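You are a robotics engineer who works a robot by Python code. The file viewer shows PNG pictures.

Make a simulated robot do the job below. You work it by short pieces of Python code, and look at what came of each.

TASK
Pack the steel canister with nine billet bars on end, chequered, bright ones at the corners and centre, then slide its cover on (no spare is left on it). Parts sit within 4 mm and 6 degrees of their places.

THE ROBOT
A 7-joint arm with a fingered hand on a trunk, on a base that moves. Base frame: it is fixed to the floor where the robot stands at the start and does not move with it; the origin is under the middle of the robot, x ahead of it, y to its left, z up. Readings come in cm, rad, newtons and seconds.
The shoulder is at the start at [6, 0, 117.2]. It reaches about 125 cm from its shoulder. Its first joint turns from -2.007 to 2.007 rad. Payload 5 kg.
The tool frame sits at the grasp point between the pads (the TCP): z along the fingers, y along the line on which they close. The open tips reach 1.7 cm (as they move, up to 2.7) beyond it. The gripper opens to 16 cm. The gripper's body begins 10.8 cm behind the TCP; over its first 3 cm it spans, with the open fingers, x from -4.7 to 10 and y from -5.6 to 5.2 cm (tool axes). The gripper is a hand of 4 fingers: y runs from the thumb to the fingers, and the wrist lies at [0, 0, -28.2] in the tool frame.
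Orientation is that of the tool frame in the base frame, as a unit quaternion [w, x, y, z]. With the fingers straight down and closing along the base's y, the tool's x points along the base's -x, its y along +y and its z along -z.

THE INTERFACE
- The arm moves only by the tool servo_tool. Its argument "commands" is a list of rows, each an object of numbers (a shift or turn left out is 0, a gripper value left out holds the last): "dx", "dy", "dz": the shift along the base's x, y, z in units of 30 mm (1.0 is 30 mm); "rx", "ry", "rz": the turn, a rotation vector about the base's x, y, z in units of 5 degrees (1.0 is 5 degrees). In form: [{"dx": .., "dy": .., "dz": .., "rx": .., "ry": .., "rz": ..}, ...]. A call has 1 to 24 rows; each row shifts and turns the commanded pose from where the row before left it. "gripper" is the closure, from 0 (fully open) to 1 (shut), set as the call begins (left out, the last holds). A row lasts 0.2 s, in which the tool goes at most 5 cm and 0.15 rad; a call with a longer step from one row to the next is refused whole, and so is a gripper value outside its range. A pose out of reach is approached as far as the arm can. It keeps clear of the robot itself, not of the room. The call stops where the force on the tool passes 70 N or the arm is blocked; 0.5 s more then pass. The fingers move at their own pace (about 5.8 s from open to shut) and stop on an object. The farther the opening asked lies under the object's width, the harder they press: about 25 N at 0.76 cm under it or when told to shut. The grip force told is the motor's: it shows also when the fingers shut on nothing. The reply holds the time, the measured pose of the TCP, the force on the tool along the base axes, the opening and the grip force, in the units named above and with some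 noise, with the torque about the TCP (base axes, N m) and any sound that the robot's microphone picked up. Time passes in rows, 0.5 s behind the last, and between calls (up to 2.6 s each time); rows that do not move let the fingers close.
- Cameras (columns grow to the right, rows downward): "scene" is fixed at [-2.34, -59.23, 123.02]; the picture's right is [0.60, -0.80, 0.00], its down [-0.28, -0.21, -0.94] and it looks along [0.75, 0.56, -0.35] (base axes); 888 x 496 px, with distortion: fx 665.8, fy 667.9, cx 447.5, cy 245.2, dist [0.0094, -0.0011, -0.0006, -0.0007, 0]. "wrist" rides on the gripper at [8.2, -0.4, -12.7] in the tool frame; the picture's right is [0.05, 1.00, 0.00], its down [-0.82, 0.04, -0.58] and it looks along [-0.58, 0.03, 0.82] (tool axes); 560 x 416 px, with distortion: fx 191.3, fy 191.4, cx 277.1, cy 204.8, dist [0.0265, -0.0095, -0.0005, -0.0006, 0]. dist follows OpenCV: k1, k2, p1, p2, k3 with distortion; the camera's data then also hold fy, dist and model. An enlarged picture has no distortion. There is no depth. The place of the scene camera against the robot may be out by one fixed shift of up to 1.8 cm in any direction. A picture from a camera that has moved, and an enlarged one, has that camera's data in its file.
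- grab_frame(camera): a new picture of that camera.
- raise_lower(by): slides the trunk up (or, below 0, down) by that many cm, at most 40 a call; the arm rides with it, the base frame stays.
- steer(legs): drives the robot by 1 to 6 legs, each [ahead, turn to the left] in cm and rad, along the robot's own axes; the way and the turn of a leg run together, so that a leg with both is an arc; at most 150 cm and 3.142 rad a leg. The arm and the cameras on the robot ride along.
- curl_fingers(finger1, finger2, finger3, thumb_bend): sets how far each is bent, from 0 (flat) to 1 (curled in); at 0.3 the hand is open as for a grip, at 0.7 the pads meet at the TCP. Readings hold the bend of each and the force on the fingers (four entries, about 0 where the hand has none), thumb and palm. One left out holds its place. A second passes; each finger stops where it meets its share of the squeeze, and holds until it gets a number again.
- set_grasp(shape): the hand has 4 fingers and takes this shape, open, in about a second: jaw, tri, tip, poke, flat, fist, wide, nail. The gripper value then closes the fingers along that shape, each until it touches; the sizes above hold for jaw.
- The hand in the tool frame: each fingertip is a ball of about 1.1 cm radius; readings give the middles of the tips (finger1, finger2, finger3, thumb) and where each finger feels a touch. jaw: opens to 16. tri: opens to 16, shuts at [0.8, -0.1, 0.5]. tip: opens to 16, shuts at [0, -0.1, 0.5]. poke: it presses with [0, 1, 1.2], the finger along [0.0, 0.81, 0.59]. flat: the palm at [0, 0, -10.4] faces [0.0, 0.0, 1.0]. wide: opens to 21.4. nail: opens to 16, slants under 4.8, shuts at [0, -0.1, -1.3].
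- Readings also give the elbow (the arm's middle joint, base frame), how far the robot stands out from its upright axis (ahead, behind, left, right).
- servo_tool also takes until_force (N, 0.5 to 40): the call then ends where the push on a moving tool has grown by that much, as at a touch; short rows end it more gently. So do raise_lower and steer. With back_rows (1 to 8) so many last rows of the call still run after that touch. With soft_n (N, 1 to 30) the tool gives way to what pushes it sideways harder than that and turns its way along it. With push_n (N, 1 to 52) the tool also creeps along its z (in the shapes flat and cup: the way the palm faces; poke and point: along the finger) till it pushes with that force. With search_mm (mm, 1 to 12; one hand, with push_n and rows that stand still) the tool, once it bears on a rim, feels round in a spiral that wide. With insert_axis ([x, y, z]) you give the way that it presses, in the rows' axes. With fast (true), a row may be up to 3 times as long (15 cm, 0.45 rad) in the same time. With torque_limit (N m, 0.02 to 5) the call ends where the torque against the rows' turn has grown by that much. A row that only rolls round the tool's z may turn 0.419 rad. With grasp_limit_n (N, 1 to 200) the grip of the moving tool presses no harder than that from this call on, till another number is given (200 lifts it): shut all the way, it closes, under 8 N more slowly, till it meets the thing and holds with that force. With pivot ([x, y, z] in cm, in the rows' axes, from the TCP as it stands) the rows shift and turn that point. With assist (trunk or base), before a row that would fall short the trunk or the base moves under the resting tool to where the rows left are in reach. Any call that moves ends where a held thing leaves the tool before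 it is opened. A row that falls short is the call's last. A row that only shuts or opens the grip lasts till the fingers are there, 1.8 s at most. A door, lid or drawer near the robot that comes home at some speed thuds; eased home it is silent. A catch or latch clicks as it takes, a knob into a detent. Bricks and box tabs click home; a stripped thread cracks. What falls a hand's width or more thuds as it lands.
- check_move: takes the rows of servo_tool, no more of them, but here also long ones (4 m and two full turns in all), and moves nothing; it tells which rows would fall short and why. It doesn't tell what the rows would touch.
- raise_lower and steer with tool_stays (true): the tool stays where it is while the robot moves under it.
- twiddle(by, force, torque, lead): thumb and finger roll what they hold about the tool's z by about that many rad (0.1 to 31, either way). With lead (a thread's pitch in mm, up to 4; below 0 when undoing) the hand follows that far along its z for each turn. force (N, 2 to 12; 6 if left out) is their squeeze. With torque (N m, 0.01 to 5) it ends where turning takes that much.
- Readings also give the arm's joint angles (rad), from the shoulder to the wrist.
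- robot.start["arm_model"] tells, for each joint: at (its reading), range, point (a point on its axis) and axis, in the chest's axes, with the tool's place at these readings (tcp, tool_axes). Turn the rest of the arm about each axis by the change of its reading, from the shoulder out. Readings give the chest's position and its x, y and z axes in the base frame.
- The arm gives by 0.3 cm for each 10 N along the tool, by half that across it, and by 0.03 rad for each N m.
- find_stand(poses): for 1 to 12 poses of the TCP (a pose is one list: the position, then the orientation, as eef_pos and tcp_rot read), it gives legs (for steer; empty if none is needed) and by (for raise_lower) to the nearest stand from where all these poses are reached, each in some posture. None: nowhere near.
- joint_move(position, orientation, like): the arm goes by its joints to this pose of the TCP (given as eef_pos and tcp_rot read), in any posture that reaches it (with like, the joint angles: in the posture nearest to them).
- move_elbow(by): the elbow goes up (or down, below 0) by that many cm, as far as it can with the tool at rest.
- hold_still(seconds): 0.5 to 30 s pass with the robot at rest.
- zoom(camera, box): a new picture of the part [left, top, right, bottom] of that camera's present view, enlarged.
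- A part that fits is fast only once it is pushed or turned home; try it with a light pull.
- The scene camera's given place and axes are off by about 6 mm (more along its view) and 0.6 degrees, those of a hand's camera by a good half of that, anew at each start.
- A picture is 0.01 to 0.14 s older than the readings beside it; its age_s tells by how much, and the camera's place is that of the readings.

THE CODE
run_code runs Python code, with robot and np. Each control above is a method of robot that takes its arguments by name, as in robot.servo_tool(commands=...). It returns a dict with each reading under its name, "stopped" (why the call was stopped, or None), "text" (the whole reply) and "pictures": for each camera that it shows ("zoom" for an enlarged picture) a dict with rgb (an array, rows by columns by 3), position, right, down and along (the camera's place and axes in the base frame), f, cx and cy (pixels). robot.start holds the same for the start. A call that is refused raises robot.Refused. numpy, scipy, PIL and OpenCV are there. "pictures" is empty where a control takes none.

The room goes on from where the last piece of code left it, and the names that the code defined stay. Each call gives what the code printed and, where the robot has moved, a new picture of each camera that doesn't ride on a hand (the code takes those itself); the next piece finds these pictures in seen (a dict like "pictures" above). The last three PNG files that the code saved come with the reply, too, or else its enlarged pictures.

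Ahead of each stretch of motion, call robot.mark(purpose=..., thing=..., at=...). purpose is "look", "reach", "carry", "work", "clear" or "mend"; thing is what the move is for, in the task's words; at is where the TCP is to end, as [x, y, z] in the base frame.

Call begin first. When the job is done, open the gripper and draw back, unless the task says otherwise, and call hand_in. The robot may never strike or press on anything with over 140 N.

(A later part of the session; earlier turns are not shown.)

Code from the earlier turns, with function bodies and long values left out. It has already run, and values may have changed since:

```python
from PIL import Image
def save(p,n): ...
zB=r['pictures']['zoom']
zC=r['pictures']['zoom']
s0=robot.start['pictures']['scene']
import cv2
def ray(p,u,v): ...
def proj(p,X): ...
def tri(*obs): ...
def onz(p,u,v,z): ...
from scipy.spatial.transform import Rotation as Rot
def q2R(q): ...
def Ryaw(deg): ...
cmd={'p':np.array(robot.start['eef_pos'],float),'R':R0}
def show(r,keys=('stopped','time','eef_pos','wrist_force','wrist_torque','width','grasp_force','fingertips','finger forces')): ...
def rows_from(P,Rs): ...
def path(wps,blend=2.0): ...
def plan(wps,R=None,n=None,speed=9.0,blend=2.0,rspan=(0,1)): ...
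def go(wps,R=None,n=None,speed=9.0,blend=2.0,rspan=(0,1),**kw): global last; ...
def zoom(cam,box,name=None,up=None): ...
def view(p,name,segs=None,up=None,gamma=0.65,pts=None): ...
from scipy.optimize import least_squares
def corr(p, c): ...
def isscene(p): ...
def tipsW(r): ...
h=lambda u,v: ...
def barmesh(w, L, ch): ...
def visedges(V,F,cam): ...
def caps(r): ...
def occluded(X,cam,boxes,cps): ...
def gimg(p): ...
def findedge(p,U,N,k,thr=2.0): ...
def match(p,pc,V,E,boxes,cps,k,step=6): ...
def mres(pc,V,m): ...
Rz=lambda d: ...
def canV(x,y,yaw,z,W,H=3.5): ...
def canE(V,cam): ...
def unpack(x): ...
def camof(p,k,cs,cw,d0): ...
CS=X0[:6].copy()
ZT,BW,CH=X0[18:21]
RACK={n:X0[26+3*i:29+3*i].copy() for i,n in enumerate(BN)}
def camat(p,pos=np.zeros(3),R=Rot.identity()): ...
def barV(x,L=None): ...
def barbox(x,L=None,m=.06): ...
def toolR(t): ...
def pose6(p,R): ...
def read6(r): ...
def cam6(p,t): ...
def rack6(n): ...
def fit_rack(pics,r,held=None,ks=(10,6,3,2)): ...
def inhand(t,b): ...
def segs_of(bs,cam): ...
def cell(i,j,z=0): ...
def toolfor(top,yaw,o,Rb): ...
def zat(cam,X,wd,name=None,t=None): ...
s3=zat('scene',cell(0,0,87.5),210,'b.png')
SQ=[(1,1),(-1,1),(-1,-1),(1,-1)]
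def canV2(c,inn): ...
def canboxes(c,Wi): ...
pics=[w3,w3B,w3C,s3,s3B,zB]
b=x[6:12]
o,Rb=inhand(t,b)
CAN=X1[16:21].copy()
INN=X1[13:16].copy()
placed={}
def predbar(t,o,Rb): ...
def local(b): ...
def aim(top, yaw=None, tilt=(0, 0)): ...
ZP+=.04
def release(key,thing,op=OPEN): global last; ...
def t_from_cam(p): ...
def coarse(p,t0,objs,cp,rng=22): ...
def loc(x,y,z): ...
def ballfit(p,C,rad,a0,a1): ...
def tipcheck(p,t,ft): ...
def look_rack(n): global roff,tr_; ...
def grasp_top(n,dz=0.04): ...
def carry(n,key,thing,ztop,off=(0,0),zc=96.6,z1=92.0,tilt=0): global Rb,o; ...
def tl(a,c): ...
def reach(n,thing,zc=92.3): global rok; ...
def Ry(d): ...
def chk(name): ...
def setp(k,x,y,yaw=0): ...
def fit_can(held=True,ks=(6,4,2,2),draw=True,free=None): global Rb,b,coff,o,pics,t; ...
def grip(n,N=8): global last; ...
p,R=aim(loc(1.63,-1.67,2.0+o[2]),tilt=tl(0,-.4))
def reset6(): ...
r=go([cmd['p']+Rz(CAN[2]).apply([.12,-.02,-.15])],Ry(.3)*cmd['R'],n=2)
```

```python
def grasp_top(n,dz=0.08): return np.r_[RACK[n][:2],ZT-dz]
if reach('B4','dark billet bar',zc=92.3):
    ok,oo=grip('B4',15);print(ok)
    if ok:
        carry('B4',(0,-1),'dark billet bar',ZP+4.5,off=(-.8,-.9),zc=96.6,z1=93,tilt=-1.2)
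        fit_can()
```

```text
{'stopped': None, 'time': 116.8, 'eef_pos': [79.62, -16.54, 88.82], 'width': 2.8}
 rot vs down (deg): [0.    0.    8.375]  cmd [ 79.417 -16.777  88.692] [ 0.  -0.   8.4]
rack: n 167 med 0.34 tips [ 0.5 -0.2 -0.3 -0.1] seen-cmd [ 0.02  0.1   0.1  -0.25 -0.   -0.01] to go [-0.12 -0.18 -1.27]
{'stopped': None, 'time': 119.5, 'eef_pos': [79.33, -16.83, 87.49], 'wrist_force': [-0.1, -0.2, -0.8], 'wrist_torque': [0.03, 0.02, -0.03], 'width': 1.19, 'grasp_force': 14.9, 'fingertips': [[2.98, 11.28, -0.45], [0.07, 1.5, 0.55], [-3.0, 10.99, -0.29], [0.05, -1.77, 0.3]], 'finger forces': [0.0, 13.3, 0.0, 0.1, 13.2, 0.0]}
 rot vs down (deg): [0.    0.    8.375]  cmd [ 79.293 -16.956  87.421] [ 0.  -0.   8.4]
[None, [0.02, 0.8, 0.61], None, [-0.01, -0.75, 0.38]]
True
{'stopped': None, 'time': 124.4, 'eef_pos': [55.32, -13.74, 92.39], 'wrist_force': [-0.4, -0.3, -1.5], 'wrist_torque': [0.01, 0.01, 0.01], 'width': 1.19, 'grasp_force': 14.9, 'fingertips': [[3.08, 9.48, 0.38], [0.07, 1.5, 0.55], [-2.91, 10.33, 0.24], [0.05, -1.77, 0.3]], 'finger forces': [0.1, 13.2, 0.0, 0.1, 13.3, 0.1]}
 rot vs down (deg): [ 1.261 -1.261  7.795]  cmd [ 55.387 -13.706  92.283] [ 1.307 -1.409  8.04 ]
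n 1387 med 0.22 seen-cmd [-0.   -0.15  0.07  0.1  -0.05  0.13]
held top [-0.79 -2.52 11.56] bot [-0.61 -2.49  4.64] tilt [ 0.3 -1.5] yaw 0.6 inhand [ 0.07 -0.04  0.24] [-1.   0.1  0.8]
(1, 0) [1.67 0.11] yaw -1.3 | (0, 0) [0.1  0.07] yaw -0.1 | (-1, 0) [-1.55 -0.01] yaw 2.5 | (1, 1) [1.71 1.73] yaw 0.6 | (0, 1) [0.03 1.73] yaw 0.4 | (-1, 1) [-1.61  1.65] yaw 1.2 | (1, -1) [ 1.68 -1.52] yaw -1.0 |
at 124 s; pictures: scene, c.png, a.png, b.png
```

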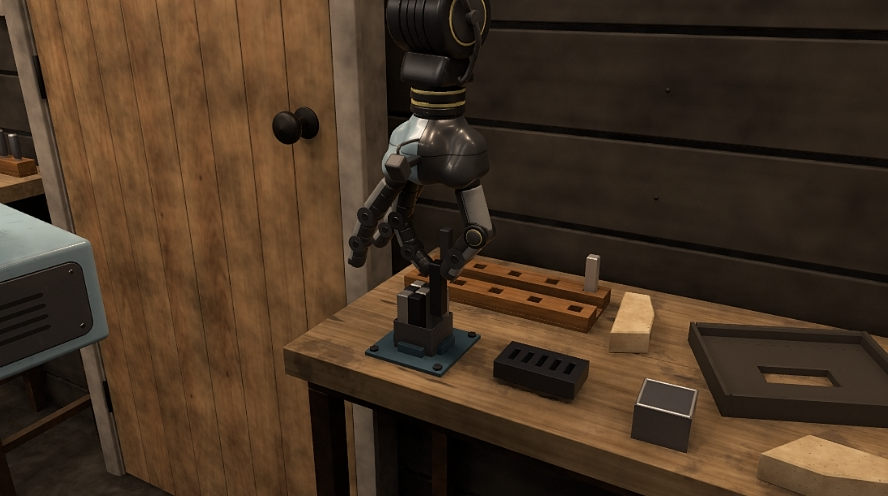

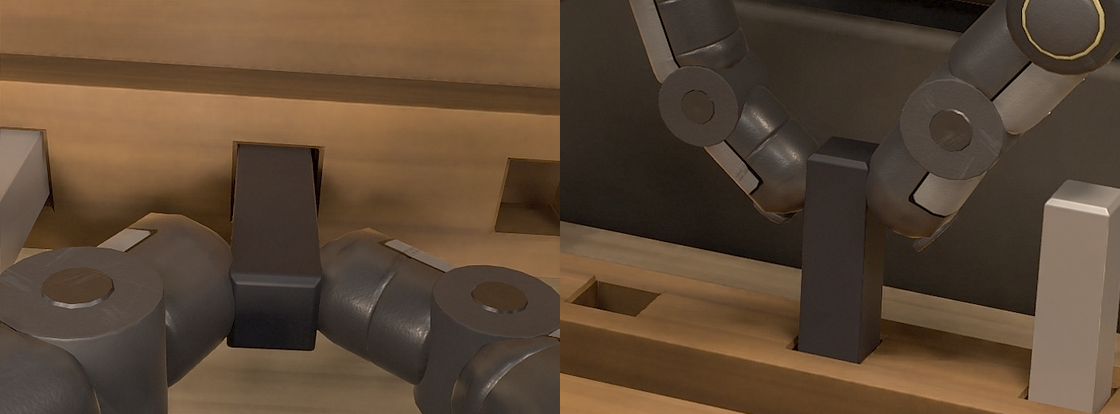

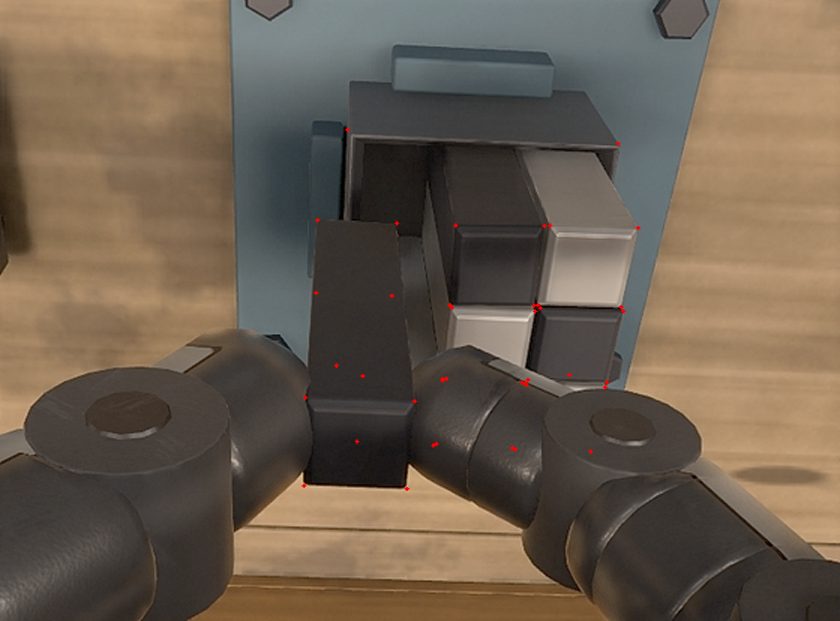

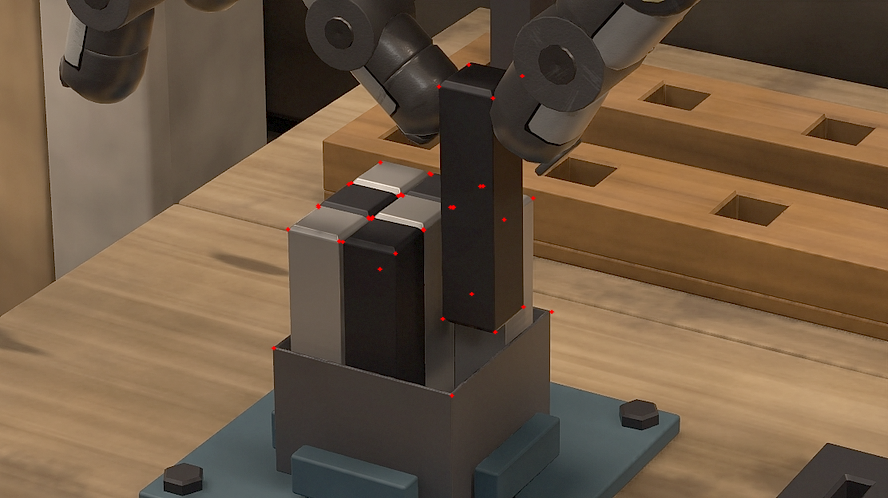

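```python
CAN0=CAN.copy()
def refit_can(ps):
    x=CAN[:3].copy();bx=[barbox(v) for v in placed.values()]+[barbox(b)]
    for k in (5,3,2):
        M=[]
        for p in ps:
            pc=corr(p,CS);V=canV2(np.r_[x,CAN[3:]],INN)
            E=[(1,2),(2,3),(1,5),(2,6),(3,7),(5,6),(6,7)]
            m=match(p,pc,V,E[:5],[],[],k)
            if m:M.append((pc,m))
        sol=least_squares(lambda x:np.concatenate([mres(pc,canV2(np.r_[x,CAN[3:]],INN),m) for pc,m in M]),x,loss='soft_l1',f_scale=.5);x=sol.x
    return x,np.median(abs(sol.fun))
a0=refit_can([zB,s3]);a1=refit_can([pics[1],pics[3]]);print(a0,a1,CAN0)
pa=zoom('scene',[350,290,500,385]);im=np.dstack([zB['rgb'][...,1],pa['rgb'][...,1],pa['rgb'][...,1]])[40:400,240:640]
Image.fromarray(cv2.resize((255*(im/255.)**.6).astype(np.uint8),None,fx=2.5,fy=2.5,interpolation=cv2.INTER_CUBIC)).save('a.png')
```

```text
(array([ 55.929, -11.222,   8.348]), np.float64(0.33452017745666396)) (array([ 55.934, -11.179,   8.651]), np.float64(0.3220173252432587)) [ 55.867 -11.279   8.425  84.403   5.496]
at 124 s; pictures: a.png
```

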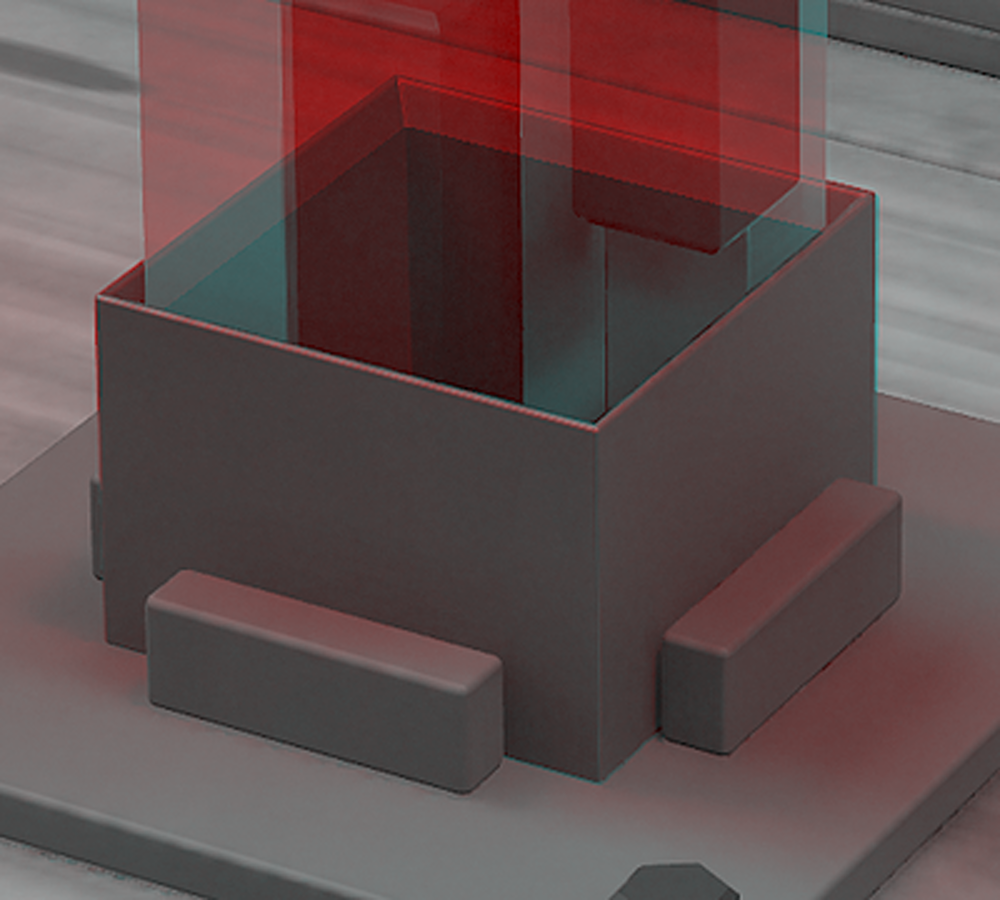

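```python
CAN[:3]=CAN0[:3]+(a1[0]-a0[0])
p,R=aim(loc(0.0,-1.65,1.95+o[2]),tilt=tl(0,-1.5))
bk=Rz(CAN[2]).apply([-.5,0,0])
r=go([p+bk+[0,0,1.8],p+bk,p],R,n=11,blend=.25,rspan=(0,.25),until_force=5);show(r)
fit_can()
```

```text
{'stopped': None, 'time': 126.8, 'eef_pos': [56.03, -12.61, 89.92], 'wrist_force': [-0.6, -0.6, -1.3], 'wrist_torque': [0.02, -0.03, -0.03], 'width': 1.19, 'grasp_force': 15.1, 'fingertips': [[3.08, 9.48, 0.38], [0.07, 1.5, 0.55], [-2.91, 10.33, 0.24], [0.05, -1.77, 0.3]], 'finger forces': [0.0, 13.1, 0.1, 0.0, 13.2, 0.0]}
 rot vs down (deg): [ 0.917 -1.261  7.91 ]  cmd [ 56.053 -12.685  89.838] [ 1.013 -1.442  7.769]
n 1261 med 0.29 seen-cmd [ 0.02 -0.11  0.02 -0.26  0.55  0.31]
held top [ 0.02 -1.62  9.08] bot [-0.02 -1.65  2.15] tilt [-0.3  0.3] yaw -0.1 inhand [ 0.06 -0.05  0.26] [-1.   1.3  0.5]
(1, 0) [1.65 0.06] yaw -1.6 | (0, 0) [ 0.08 -0.01] yaw -0.4 | (-1, 0) [-1.58 -0.07] yaw 1.2 | (1, 1) [1.71 1.67] yaw 0.3 | (0, 1) [0.03 1.66] yaw 0.6 | (-1, 1) [-1.63  1.59] yaw 0.7 | (1, -1) [ 1.66 -1.58] yaw -1.3 |
at 127 s; pictures: scene, a.png, b.png
```

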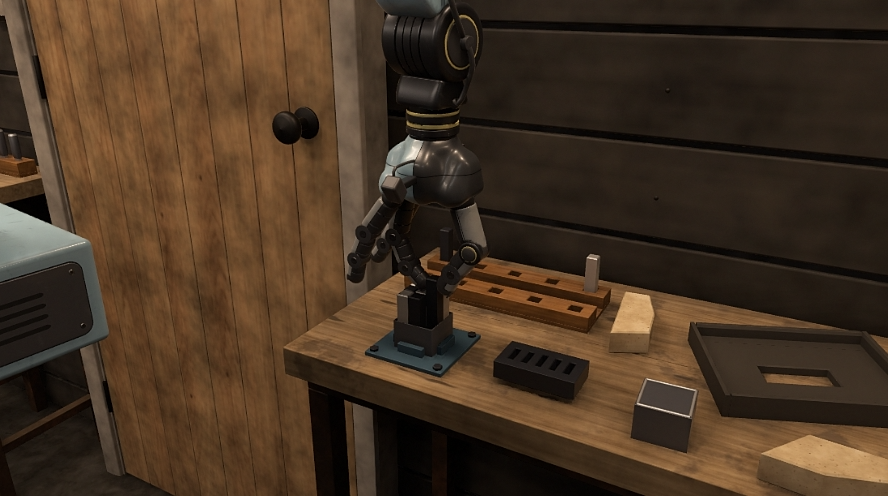

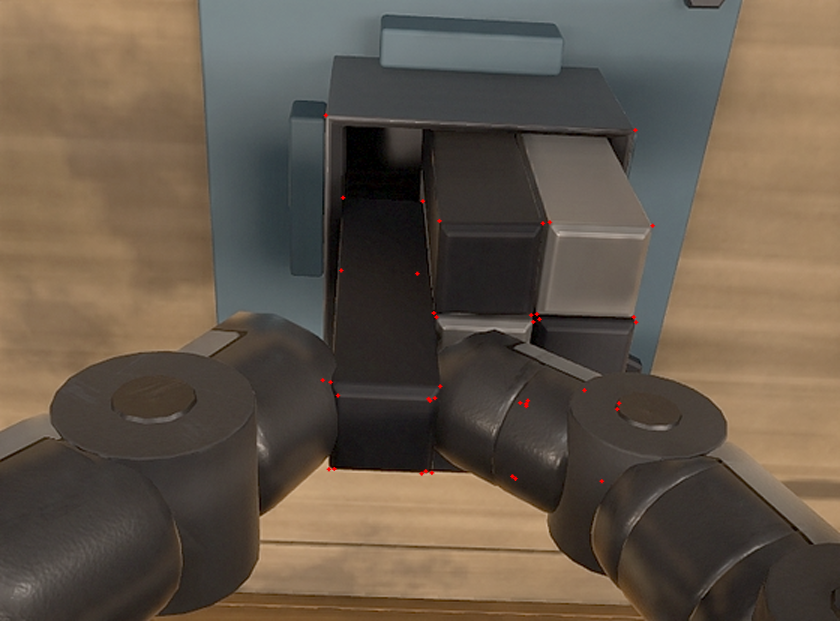

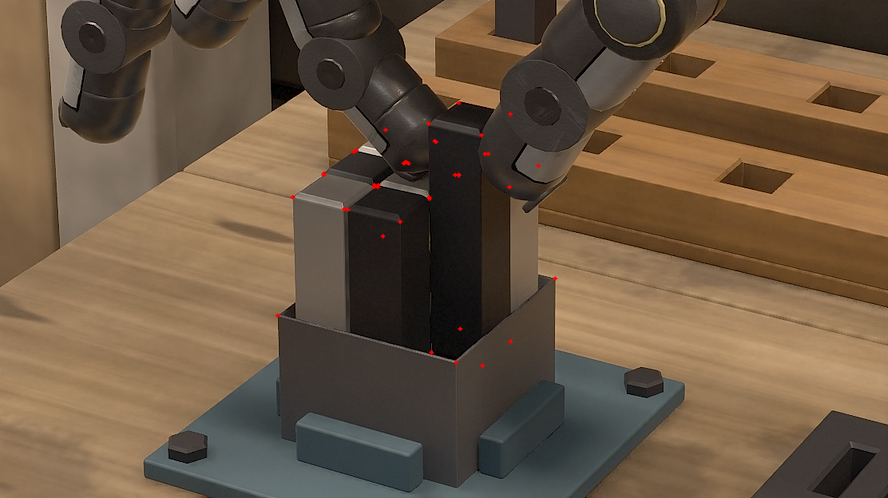

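```python
r=go([cmd['p']+Rz(CAN[2]).apply([-.02,0,0])],Ry(-2)*cmd['R'],n=3);show(r)
fit_can(draw=False);view(pics[3],'b.png')
```

```text
{'stopped': None, 'time': 127.8, 'eef_pos': [56.08, -12.63, 90.02], 'wrist_force': [-0.7, -0.3, -2.2], 'wrist_torque': [-0.04, 0.05, 0.03], 'width': 1.19, 'grasp_force': 15.2, 'fingertips': [[3.08, 9.48, 0.38], [0.07, 1.5, 0.55], [-2.91, 10.33, 0.24], [0.05, -1.77, 0.3]], 'finger forces': [0.0, 13.1, 0.0, 0.0, 13.4, 0.0]}
 rot vs down (deg): [ 1.262 -3.212  7.916]  cmd [ 56.034 -12.688  89.838] [ 1.182 -3.437  7.782]
n 1212 med 0.26 seen-cmd [ 0.04 -0.05  0.13  0.12  0.07  0.09]
held top [ 0.03 -1.57  9.18] bot [ 0.13 -1.59  2.25] tilt [-0.2 -0.8] yaw -0.1 inhand [ 0.08 -0.05  0.25] [-1.2  2.7  0.7]
(1, 0) [1.65 0.06] yaw -1.6 | (0, 0) [0.09 0.  ] yaw -2.9 | (-1, 0) [-1.55 -0.07] yaw 1.6 | (1, 1) [1.72 1.67] yaw 0.4 | (0, 1) [0.05 1.67] yaw 0.8 | (-1, 1) [-1.61  1.59] yaw 0.6 | (1, -1) [ 1.68 -1.62] yaw -2.2 |
at 128 s; pictures: scene, b.png
```

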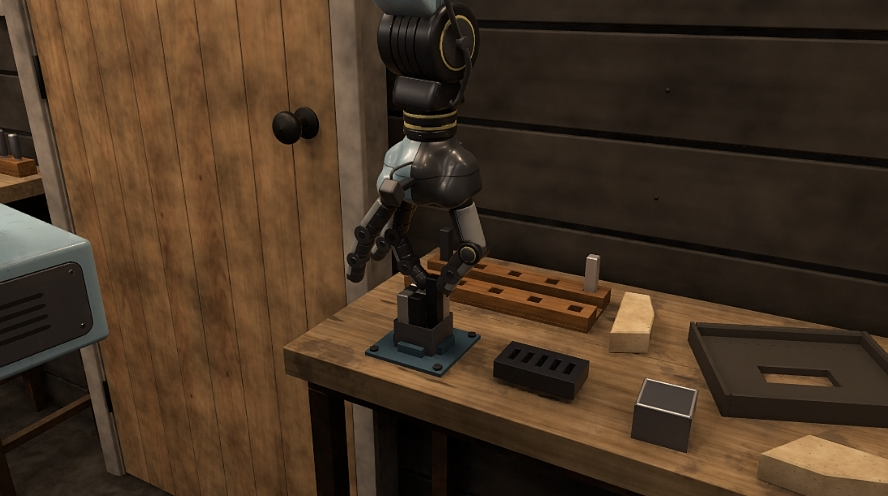

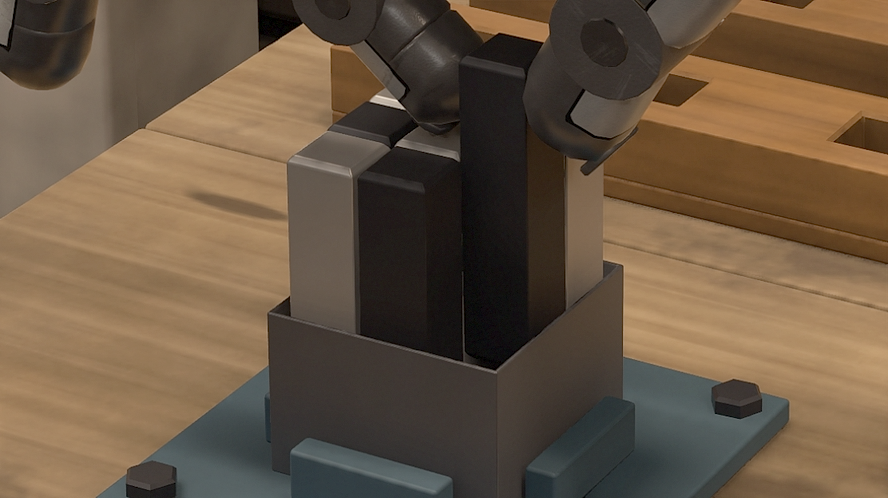

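```python
r=go([cmd['p']+[0,0,-.13]],n=1);show(r)
release((0,-1),'dark billet bar');setp((0,-1),0.02,-1.62);setp((0,0),.08,0,-.5);setp((1,-1),1.67,-1.6,-1)
fit_can(held=False,ks=(8,4,3,2),free=(0,-1))
```

```text
{'stopped': None, 'time': 128.5, 'eef_pos': [56.14, -12.59, 89.9], 'wrist_force': [0.6, -0.9, -1.5], 'wrist_torque': [-0.04, 0.04, 0.01], 'width': 1.19, 'grasp_force': 14.9, 'fingertips': [[3.08, 9.48, 0.38], [0.07, 1.5, 0.55], [-2.91, 10.33, 0.24], [0.05, -1.77, 0.3]], 'finger forces': [0.0, 13.1, 0.0, 0.1, 13.4, 0.1]}
 rot vs down (deg): [ 1.262 -3.212  7.916]  cmd [ 56.034 -12.688  89.708] [ 1.182 -3.437  7.782]
{'stopped': None, 'time': 130.3, 'eef_pos': [56.16, -12.6, 89.85], 'wrist_force': [-0.5, -0.7, 0.1], 'wrist_torque': [0.0, 0.0, -0.01], 'width': 2.8, 'grasp_force': 0.1, 'fingertips': [[2.96, 12.4, -1.37], [0.08, 2.52, 0.56], [-2.99, 12.18, -1.26], [-0.03, -2.59, 0.45]], 'finger forces': [0.0, 0.1, 0.1, 0.0, 0.0, 0.1]}
 rot vs down (deg): [ 1.262 -3.327  7.915]  cmd [ 56.034 -12.688  89.708] [ 1.182 -3.437  7.782]
n 1014 med 0.30 seen-cmd [ 0.08 -0.04  0.1  -0.03  0.35  0.3 ]
(1, 0) [1.7  0.01] yaw -1.0 | (0, 0) [0.11 0.02] yaw -0.4 | (-1, 0) [-1.54 -0.06] yaw 1.7 | (1, 1) [1.72 1.67] yaw 0.4 | (0, 1) [0.04 1.68] yaw 1.0 | (-1, 1) [-1.59  1.6 ] yaw 0.7 | (1, -1) [ 1.72 -1.6 ] yaw -1.5 | (0, -1) top [-0.03 -1.63  6.94] bot [-0.03 -1.62  0.01] tilt [0. 0.] yaw 0.4 |
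at 130 s; pictures: scene, a.png, b.png
```

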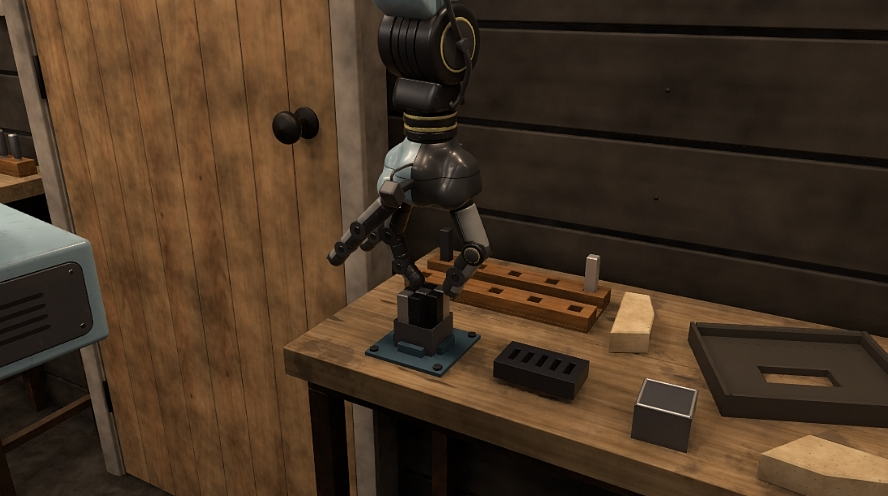

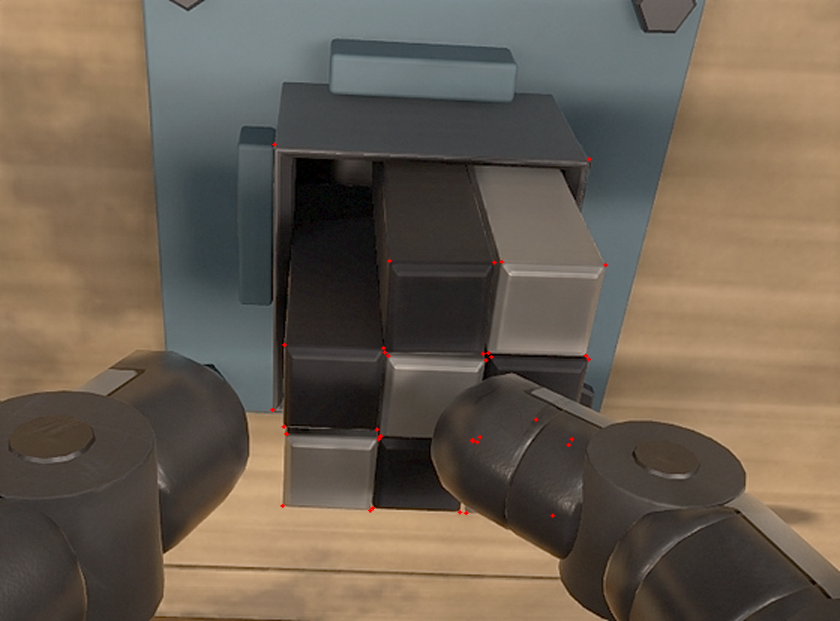

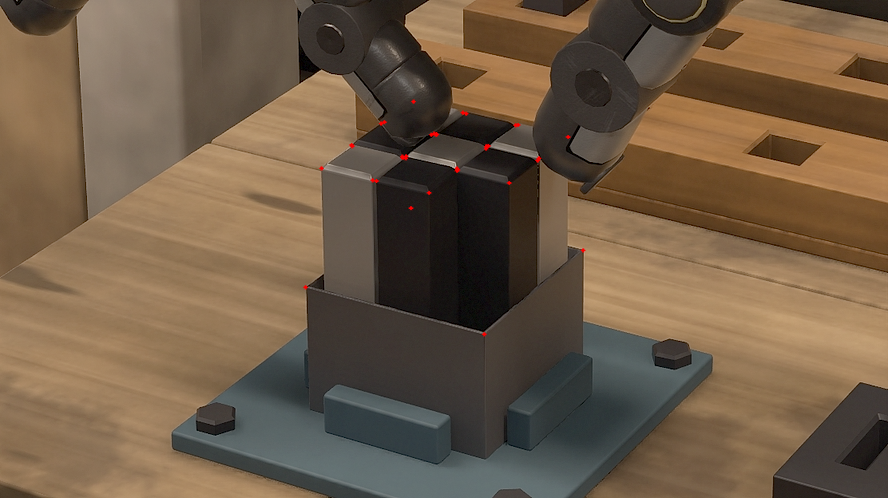

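```python
a2=refit_can([pics[1],pics[3]]);print(a2);CAN[:3]=CAN0[:3]+(a2[0]-a0[0])
if reach('B5','bright billet bar',zc=92.3):
    ok,oo=grip('B5',12);print(ok)
    if ok:
        carry('B5',(-1,-1),'bright billet bar',ZP+4.5,off=(-.6,-.8),zc=96.6,z1=93)
        fit_can()
```

```text
(array([ 55.979, -11.163,   8.713]), np.float64(0.48779251473960866))
{'stopped': None, 'time': 134.8, 'eef_pos': [80.33, -22.71, 88.79], 'width': 2.8}
 rot vs down (deg): [-0.115  0.344  8.375]  cmd [ 80.306 -22.675  88.692] [-0.   0.   8.4]
rack: n 121 med 0.35 tips [ 0.6 -0.1  1.5  0.4] seen-cmd [-0.01  0.06  0.05 -0.21  0.31 -0.02] to go [-0.09 -0.14 -1.22]
{'stopped': None, 'time': 137.4, 'eef_pos': [80.3, -22.8, 87.39], 'wrist_force': [-0.2, 0.8, -0.1], 'wrist_torque': [-0.01, 0.01, 0.01], 'width': 1.23, 'grasp_force': 11.4, 'fingertips': [[2.98, 11.19, -0.44], [0.02, 1.51, 0.58], [-3.06, 11.3, -0.51], [0.08, -1.9, 0.38]], 'finger forces': [0.1, 10.2, 0.0, 0.1, 10.2, 0.0]}
 rot vs down (deg): [0.    0.344 8.375]  cmd [ 80.211 -22.814  87.477] [-0.   0.   8.4]
[None, [0.1, 0.74, 0.64], None, [-0.06, -0.93, 0.37]]
True
{'stopped': None, 'time': 142.5, 'eef_pos': [54.1, -13.64, 92.46], 'wrist_force': [-0.5, -0.8, -0.6], 'wrist_torque': [0.03, 0.04, 0.0], 'width': 1.24, 'grasp_force': 11.8, 'fingertips': [[3.04, 9.41, 0.29], [0.02, 1.51, 0.58], [-2.96, 9.95, 0.28], [0.08, -1.9, 0.38]], 'finger forces': [0.0, 10.3, 0.0, 0.0, 10.2, 0.1]}
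 rot vs down (deg): [ 1.491 -0.115  8.261]  cmd [ 54.021 -13.771  92.283] [ 1.39  -0.207  8.391]
n 1283 med 0.18 seen-cmd [ 0.13 -0.07  0.02 -0.05  0.2  -0.08]
held top [-2.21 -2.38 11.41] bot [-2.17 -2.34  4.49] tilt [ 0.3 -0.3] yaw -0.1 inhand [-0.06 -0.05  0.14] [-1.  -0.2  0.4]
(1, 0) [ 1.63 -0.  ] yaw -1.1 | (0, 0) [0.07 0.02] yaw -0.4 | (-1, 0) [-1.58 -0.06] yaw 2.0 | (1, 1) [1.69 1.66] yaw 0.1 | (0, 1) [0.   1.67] yaw 0.1 | (-1, 1) [-1.65  1.59] yaw 0.6 | (1, -1) [ 1.66 -1.62] yaw -0.8 | (0, -1) [-0.06 -1.62] yaw -0.1 |
at 143 s; pictures: scene, c.png, a.png, b.png
```

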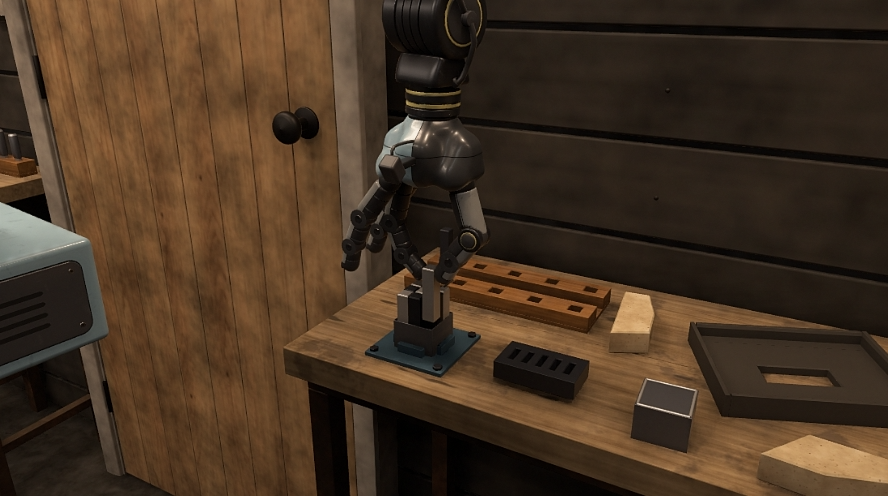

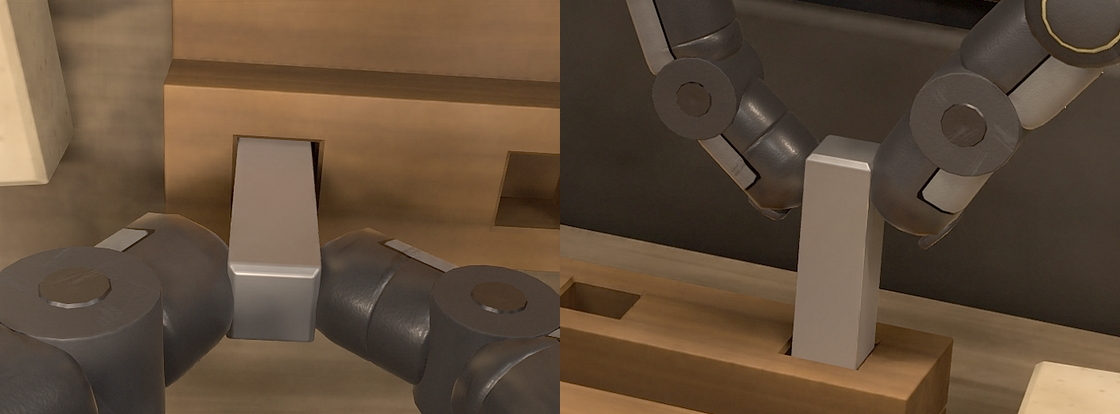

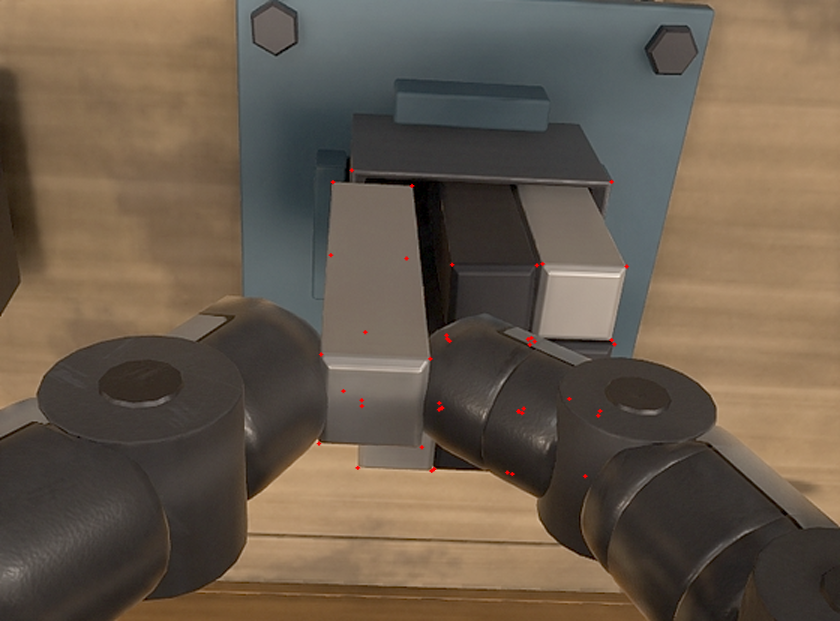

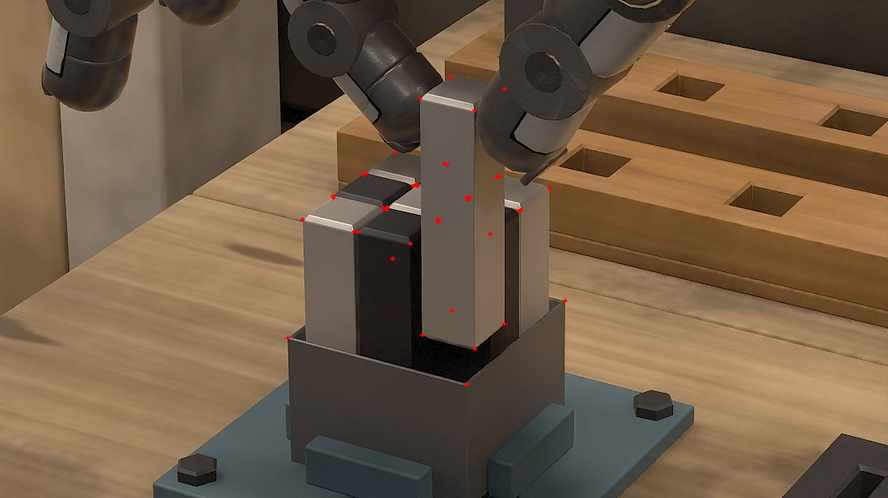

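```python
p,R=aim(loc(-1.61,-1.65,1.97+o[2]))
r=go([p+[0,0,1.9],p],R,n=9,blend=.3,rspan=(0,.3),until_force=5);show(r)
fit_can()
```

```text
{'stopped': None, 'time': 144.5, 'eef_pos': [54.44, -12.83, 89.99], 'wrist_force': [0.0, 0.2, -1.5], 'wrist_torque': [0.03, -0.01, 0.0], 'width': 1.24, 'grasp_force': 11.9, 'fingertips': [[3.04, 9.41, 0.29], [0.02, 1.51, 0.58], [-2.96, 9.95, 0.28], [0.08, -1.9, 0.38]], 'finger forces': [0.1, 10.3, 0.0, 0.0, 10.3, 0.0]}
 rot vs down (deg): [1.033 0.344 8.261]  cmd [ 54.498 -12.961  89.91 ] [1.041 0.103 8.472]
n 933 med 0.19 seen-cmd [ 0.03 -0.13  0.11  0.12 -0.02 -0.  ]
held top [-1.72 -1.69  9.14] bot [-1.67 -1.66  2.21] tilt [ 0.3 -0.5] yaw 0.2 inhand [-0.06 -0.05  0.15] [-0.9 -0.4  0.5]
(1, 0) [ 1.62 -0.02] yaw -0.8 | (0, 0) [0.07 0.02] yaw -0.4 | (-1, 0) [-1.59 -0.04] yaw 2.2 | (1, 1) [1.65 1.65] yaw 0.1 | (0, 1) [0.   1.67] yaw 0.1 | (-1, 1) [-1.67  1.58] yaw 0.7 | (1, -1) [ 1.65 -1.61] yaw -1.3 | (0, -1) [-0.06 -1.62] yaw -0.1 |
at 145 s; pictures: scene, a.png, b.png
```

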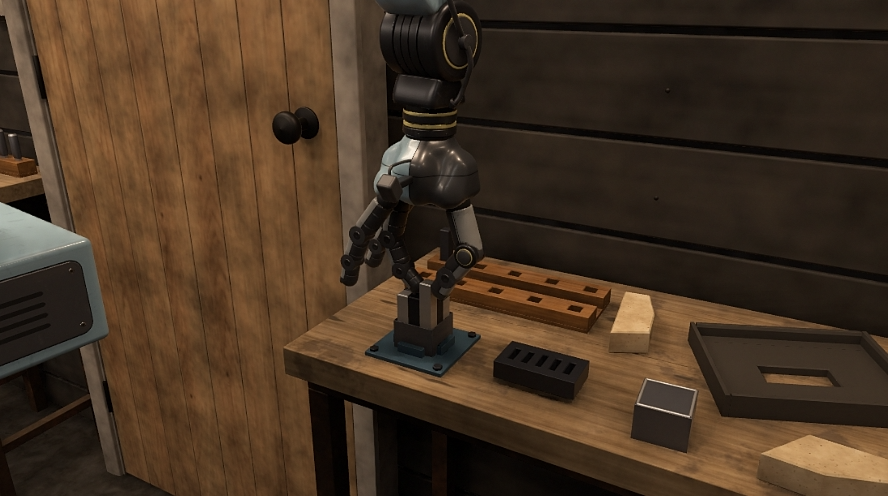

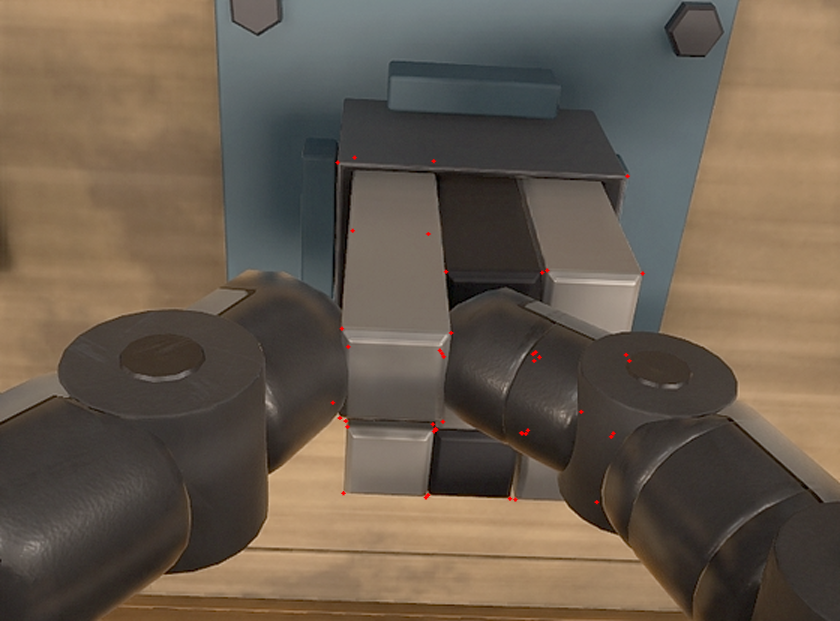

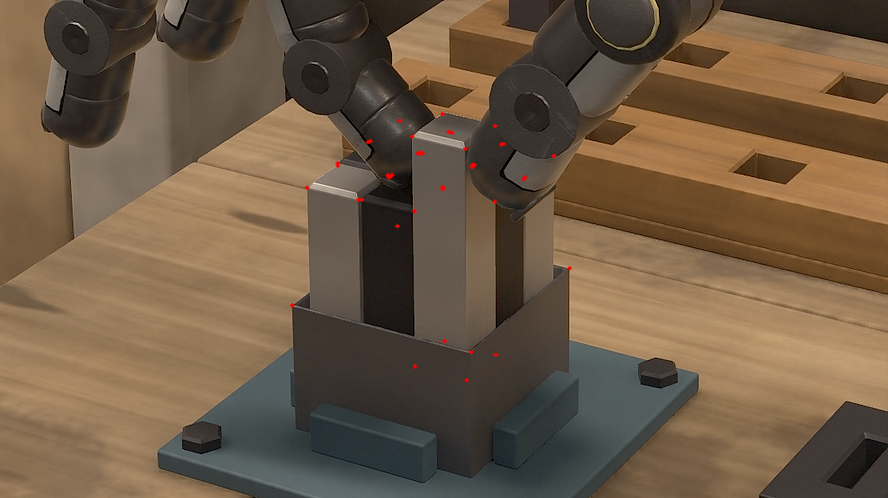

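```python
release((-1,-1),'bright billet bar');setp((-1,-1),-1.65,-1.65)
fit_can(held=False,ks=(8,4,3,2),free=(-1,-1))
# cover, from the scene camera
zC2=zoom('scene',[592,372,740,455]);pcs=corr(zC,CS)
def covV(x,H,W=CAN[4]):
    return (Rot.from_rotvec([x[3],x[4],0],degrees=True)*Rz(x[5])).apply([(s*W/2,t_*W/2,zz) for zz in (0,-H) for s,t_ in SQ])+x[:3]
def res(x):
    V=covV(np.r_[x[:3],0,0,x[3]],x[4]);return (proj(pcs,V[[0,1,2,3,5,6]])-[(312,66),(258,206),(559,281),(595,132),(237,381),(531,461)]).ravel()
sol=least_squares(res,[58,-42,84.3,10,4]);print(sol.x,sol.fun.round(1));COV=np.r_[sol.x[:3],0,0,sol.x[3]];CHT=sol.x[4]
pb=corr(zB,CS);o_,d_=ray(pb,526,440);X=onz(pb,526,440,CAN[3]-3.72);o_,d_=ray(pb,526,459);print('plate corner',X,'table z',(o_+d_*np.linalg.norm((X-o_)[:2])/np.linalg.norm(d_[:2])))
for uv in [(720,417),(726,393),(689,323),(573,401),(588,381)]: print(uv,onz(corr(s0,CS),*uv,80.2),onz(corr(s0,CS),*uv,83))
```

```text
{'stopped': None, 'time': 146.3, 'eef_pos': [54.45, -12.83, 89.97], 'wrist_force': [-0.4, 0.3, -0.4], 'wrist_torque': [0.03, 0.01, -0.01], 'width': 2.76, 'grasp_force': 0.1, 'fingertips': [[3.02, 12.44, -1.51], [0.02, 2.48, 0.68], [-3.0, 12.25, -1.3], [-0.01, -2.67, 0.44]], 'finger forces': [0.1, 0.0, 0.1, 0.1, 0.1, 0.1]}
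 rot vs down (deg): [1.033 0.459 8.375]  cmd [ 54.498 -12.961  89.91 ] [1.041 0.103 8.472]
n 870 med 0.20 seen-cmd [ 0.05 -0.11  0.04  0.09  0.11 -0.07]
(1, 0) [ 1.65 -0.  ] yaw -1.2 | (0, 0) [0.06 0.02] yaw -0.5 | (-1, 0) [-1.62  0.03] yaw 1.5 | (1, 1) [1.68 1.65] yaw -0.6 | (0, 1) [0.   1.67] yaw 0.1 | (-1, 1) [-1.66  1.59] yaw 0.8 | (1, -1) [ 1.67 -1.61] yaw -2.0 | (0, -1) [-0.07 -1.63] yaw -0.6 | (-1, -1) top [-1.67 -1.66  6.94] bot [-1.67 -1.66  0.01] tilt [ 0. -0.] yaw 0.2 | 
[ 57.435 -42.094  84.095  11.175   4.041] [-0.  -0.3  0.4 -0.3  0.4  0.6 -0.3  0.  -0.1 -0.1 -0.4  0. ]
plate corner [ 51.185 -17.59   80.683] table z [ 51.185 -17.59   80.188]
(720, 417) [ 63.217 -46.247  80.2  ] [ 58.908 -47.085  83.   ]
(726, 393) [ 68.323 -45.438  80.2  ] [ 63.68  -46.328  83.   ]
(689, 323) [ 82.85  -36.433  80.2  ] [ 77.257 -37.912  83.   ]
(573, 401) [ 56.315 -32.295  80.2  ] [ 52.457 -34.045  83.   ]
(588, 381) [ 61.057 -31.822  80.2  ] [ 56.889 -33.603  83.   ]
at 146 s; pictures: scene, a.png, b.png
```

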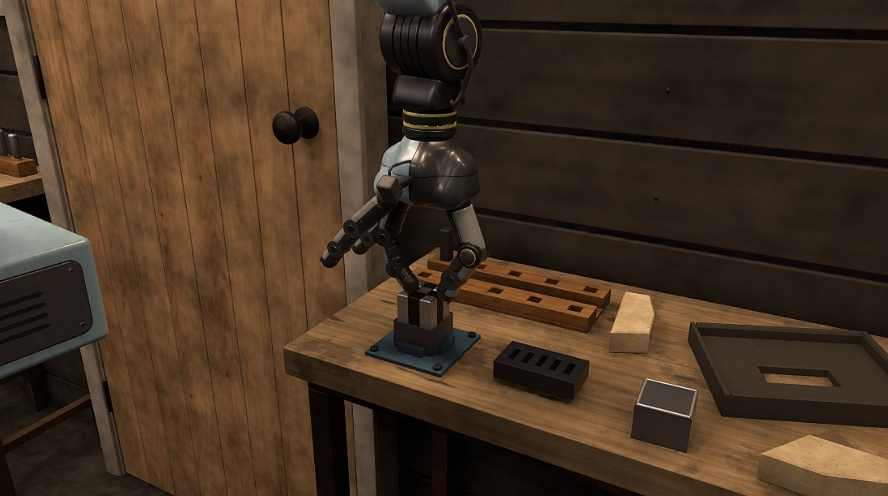

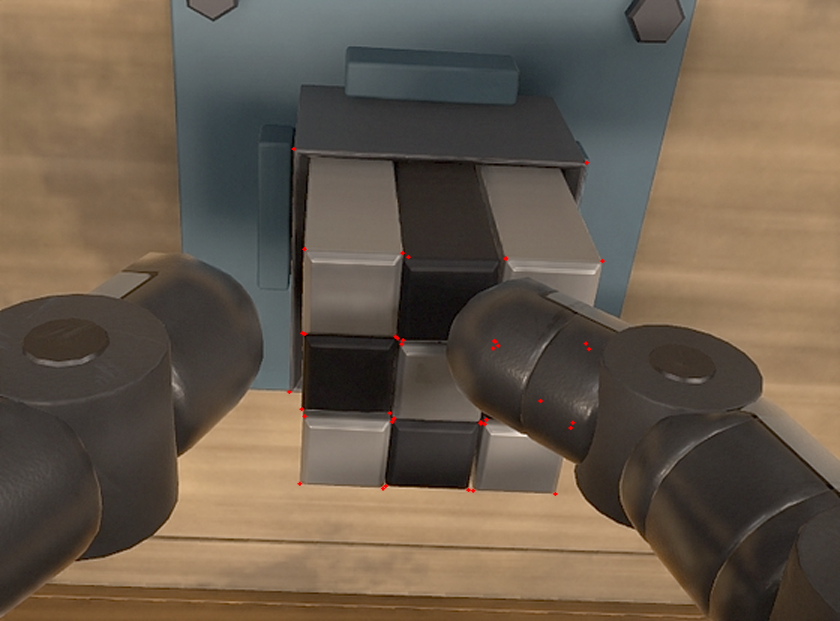

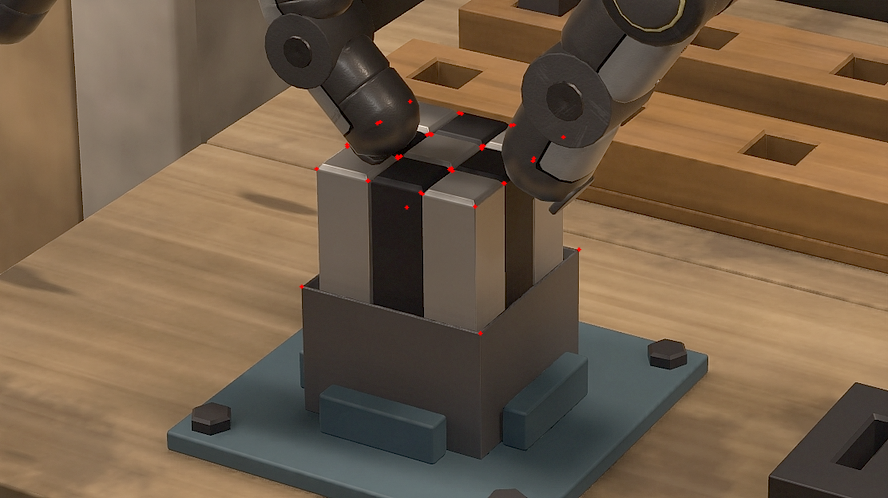

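```python
r=go([cmd['p']+[0,0,2],cmd['p']+[.3,-3,4]],n=5,blend=1.5)
sP=zat('scene',cell(0,0,85.3),148,'c.png')
hov=np.r_[COV[:2]+[0,.1],88.3]
robot.mark(purpose='reach',thing='canister cover',at=[float(COV[0]),float(COV[1]),83.5])
last=robot.set_grasp(shape='jaw')
r=go([np.r_[hov[:2],93.0],hov],Ryaw(COV[5]),speed=10,blend=4,gripper=0.5);show(r)
wC=zoom('wrist',[160,90,400,268],'a.png');sC=zat('scene',COV[:3]+[0,0,1],260,'b.png')
```

```text
{'stopped': None, 'time': 152.4, 'eef_pos': [57.43, -42.08, 88.35], 'wrist_force': [0.1, 0.4, 0.7], 'wrist_torque': [0.03, 0.01, 0.0], 'width': 7.97, 'grasp_force': 0.1, 'fingertips': [[2.99, 5.04, 0.67], [0.0, 4.95, 0.73], [-3.0, 4.98, 0.61], [-0.01, -5.26, 0.4]], 'finger forces': [0.0, 0.0, 0.0, 0.0, 0.0, 0.0]}
 rot vs down (deg): [ 0.115  0.23  10.908]  cmd [ 57.435 -41.994  88.3  ] [ 0.    -0.    11.175]
at 152 s; pictures: scene, c.png, a.png, b.png
```

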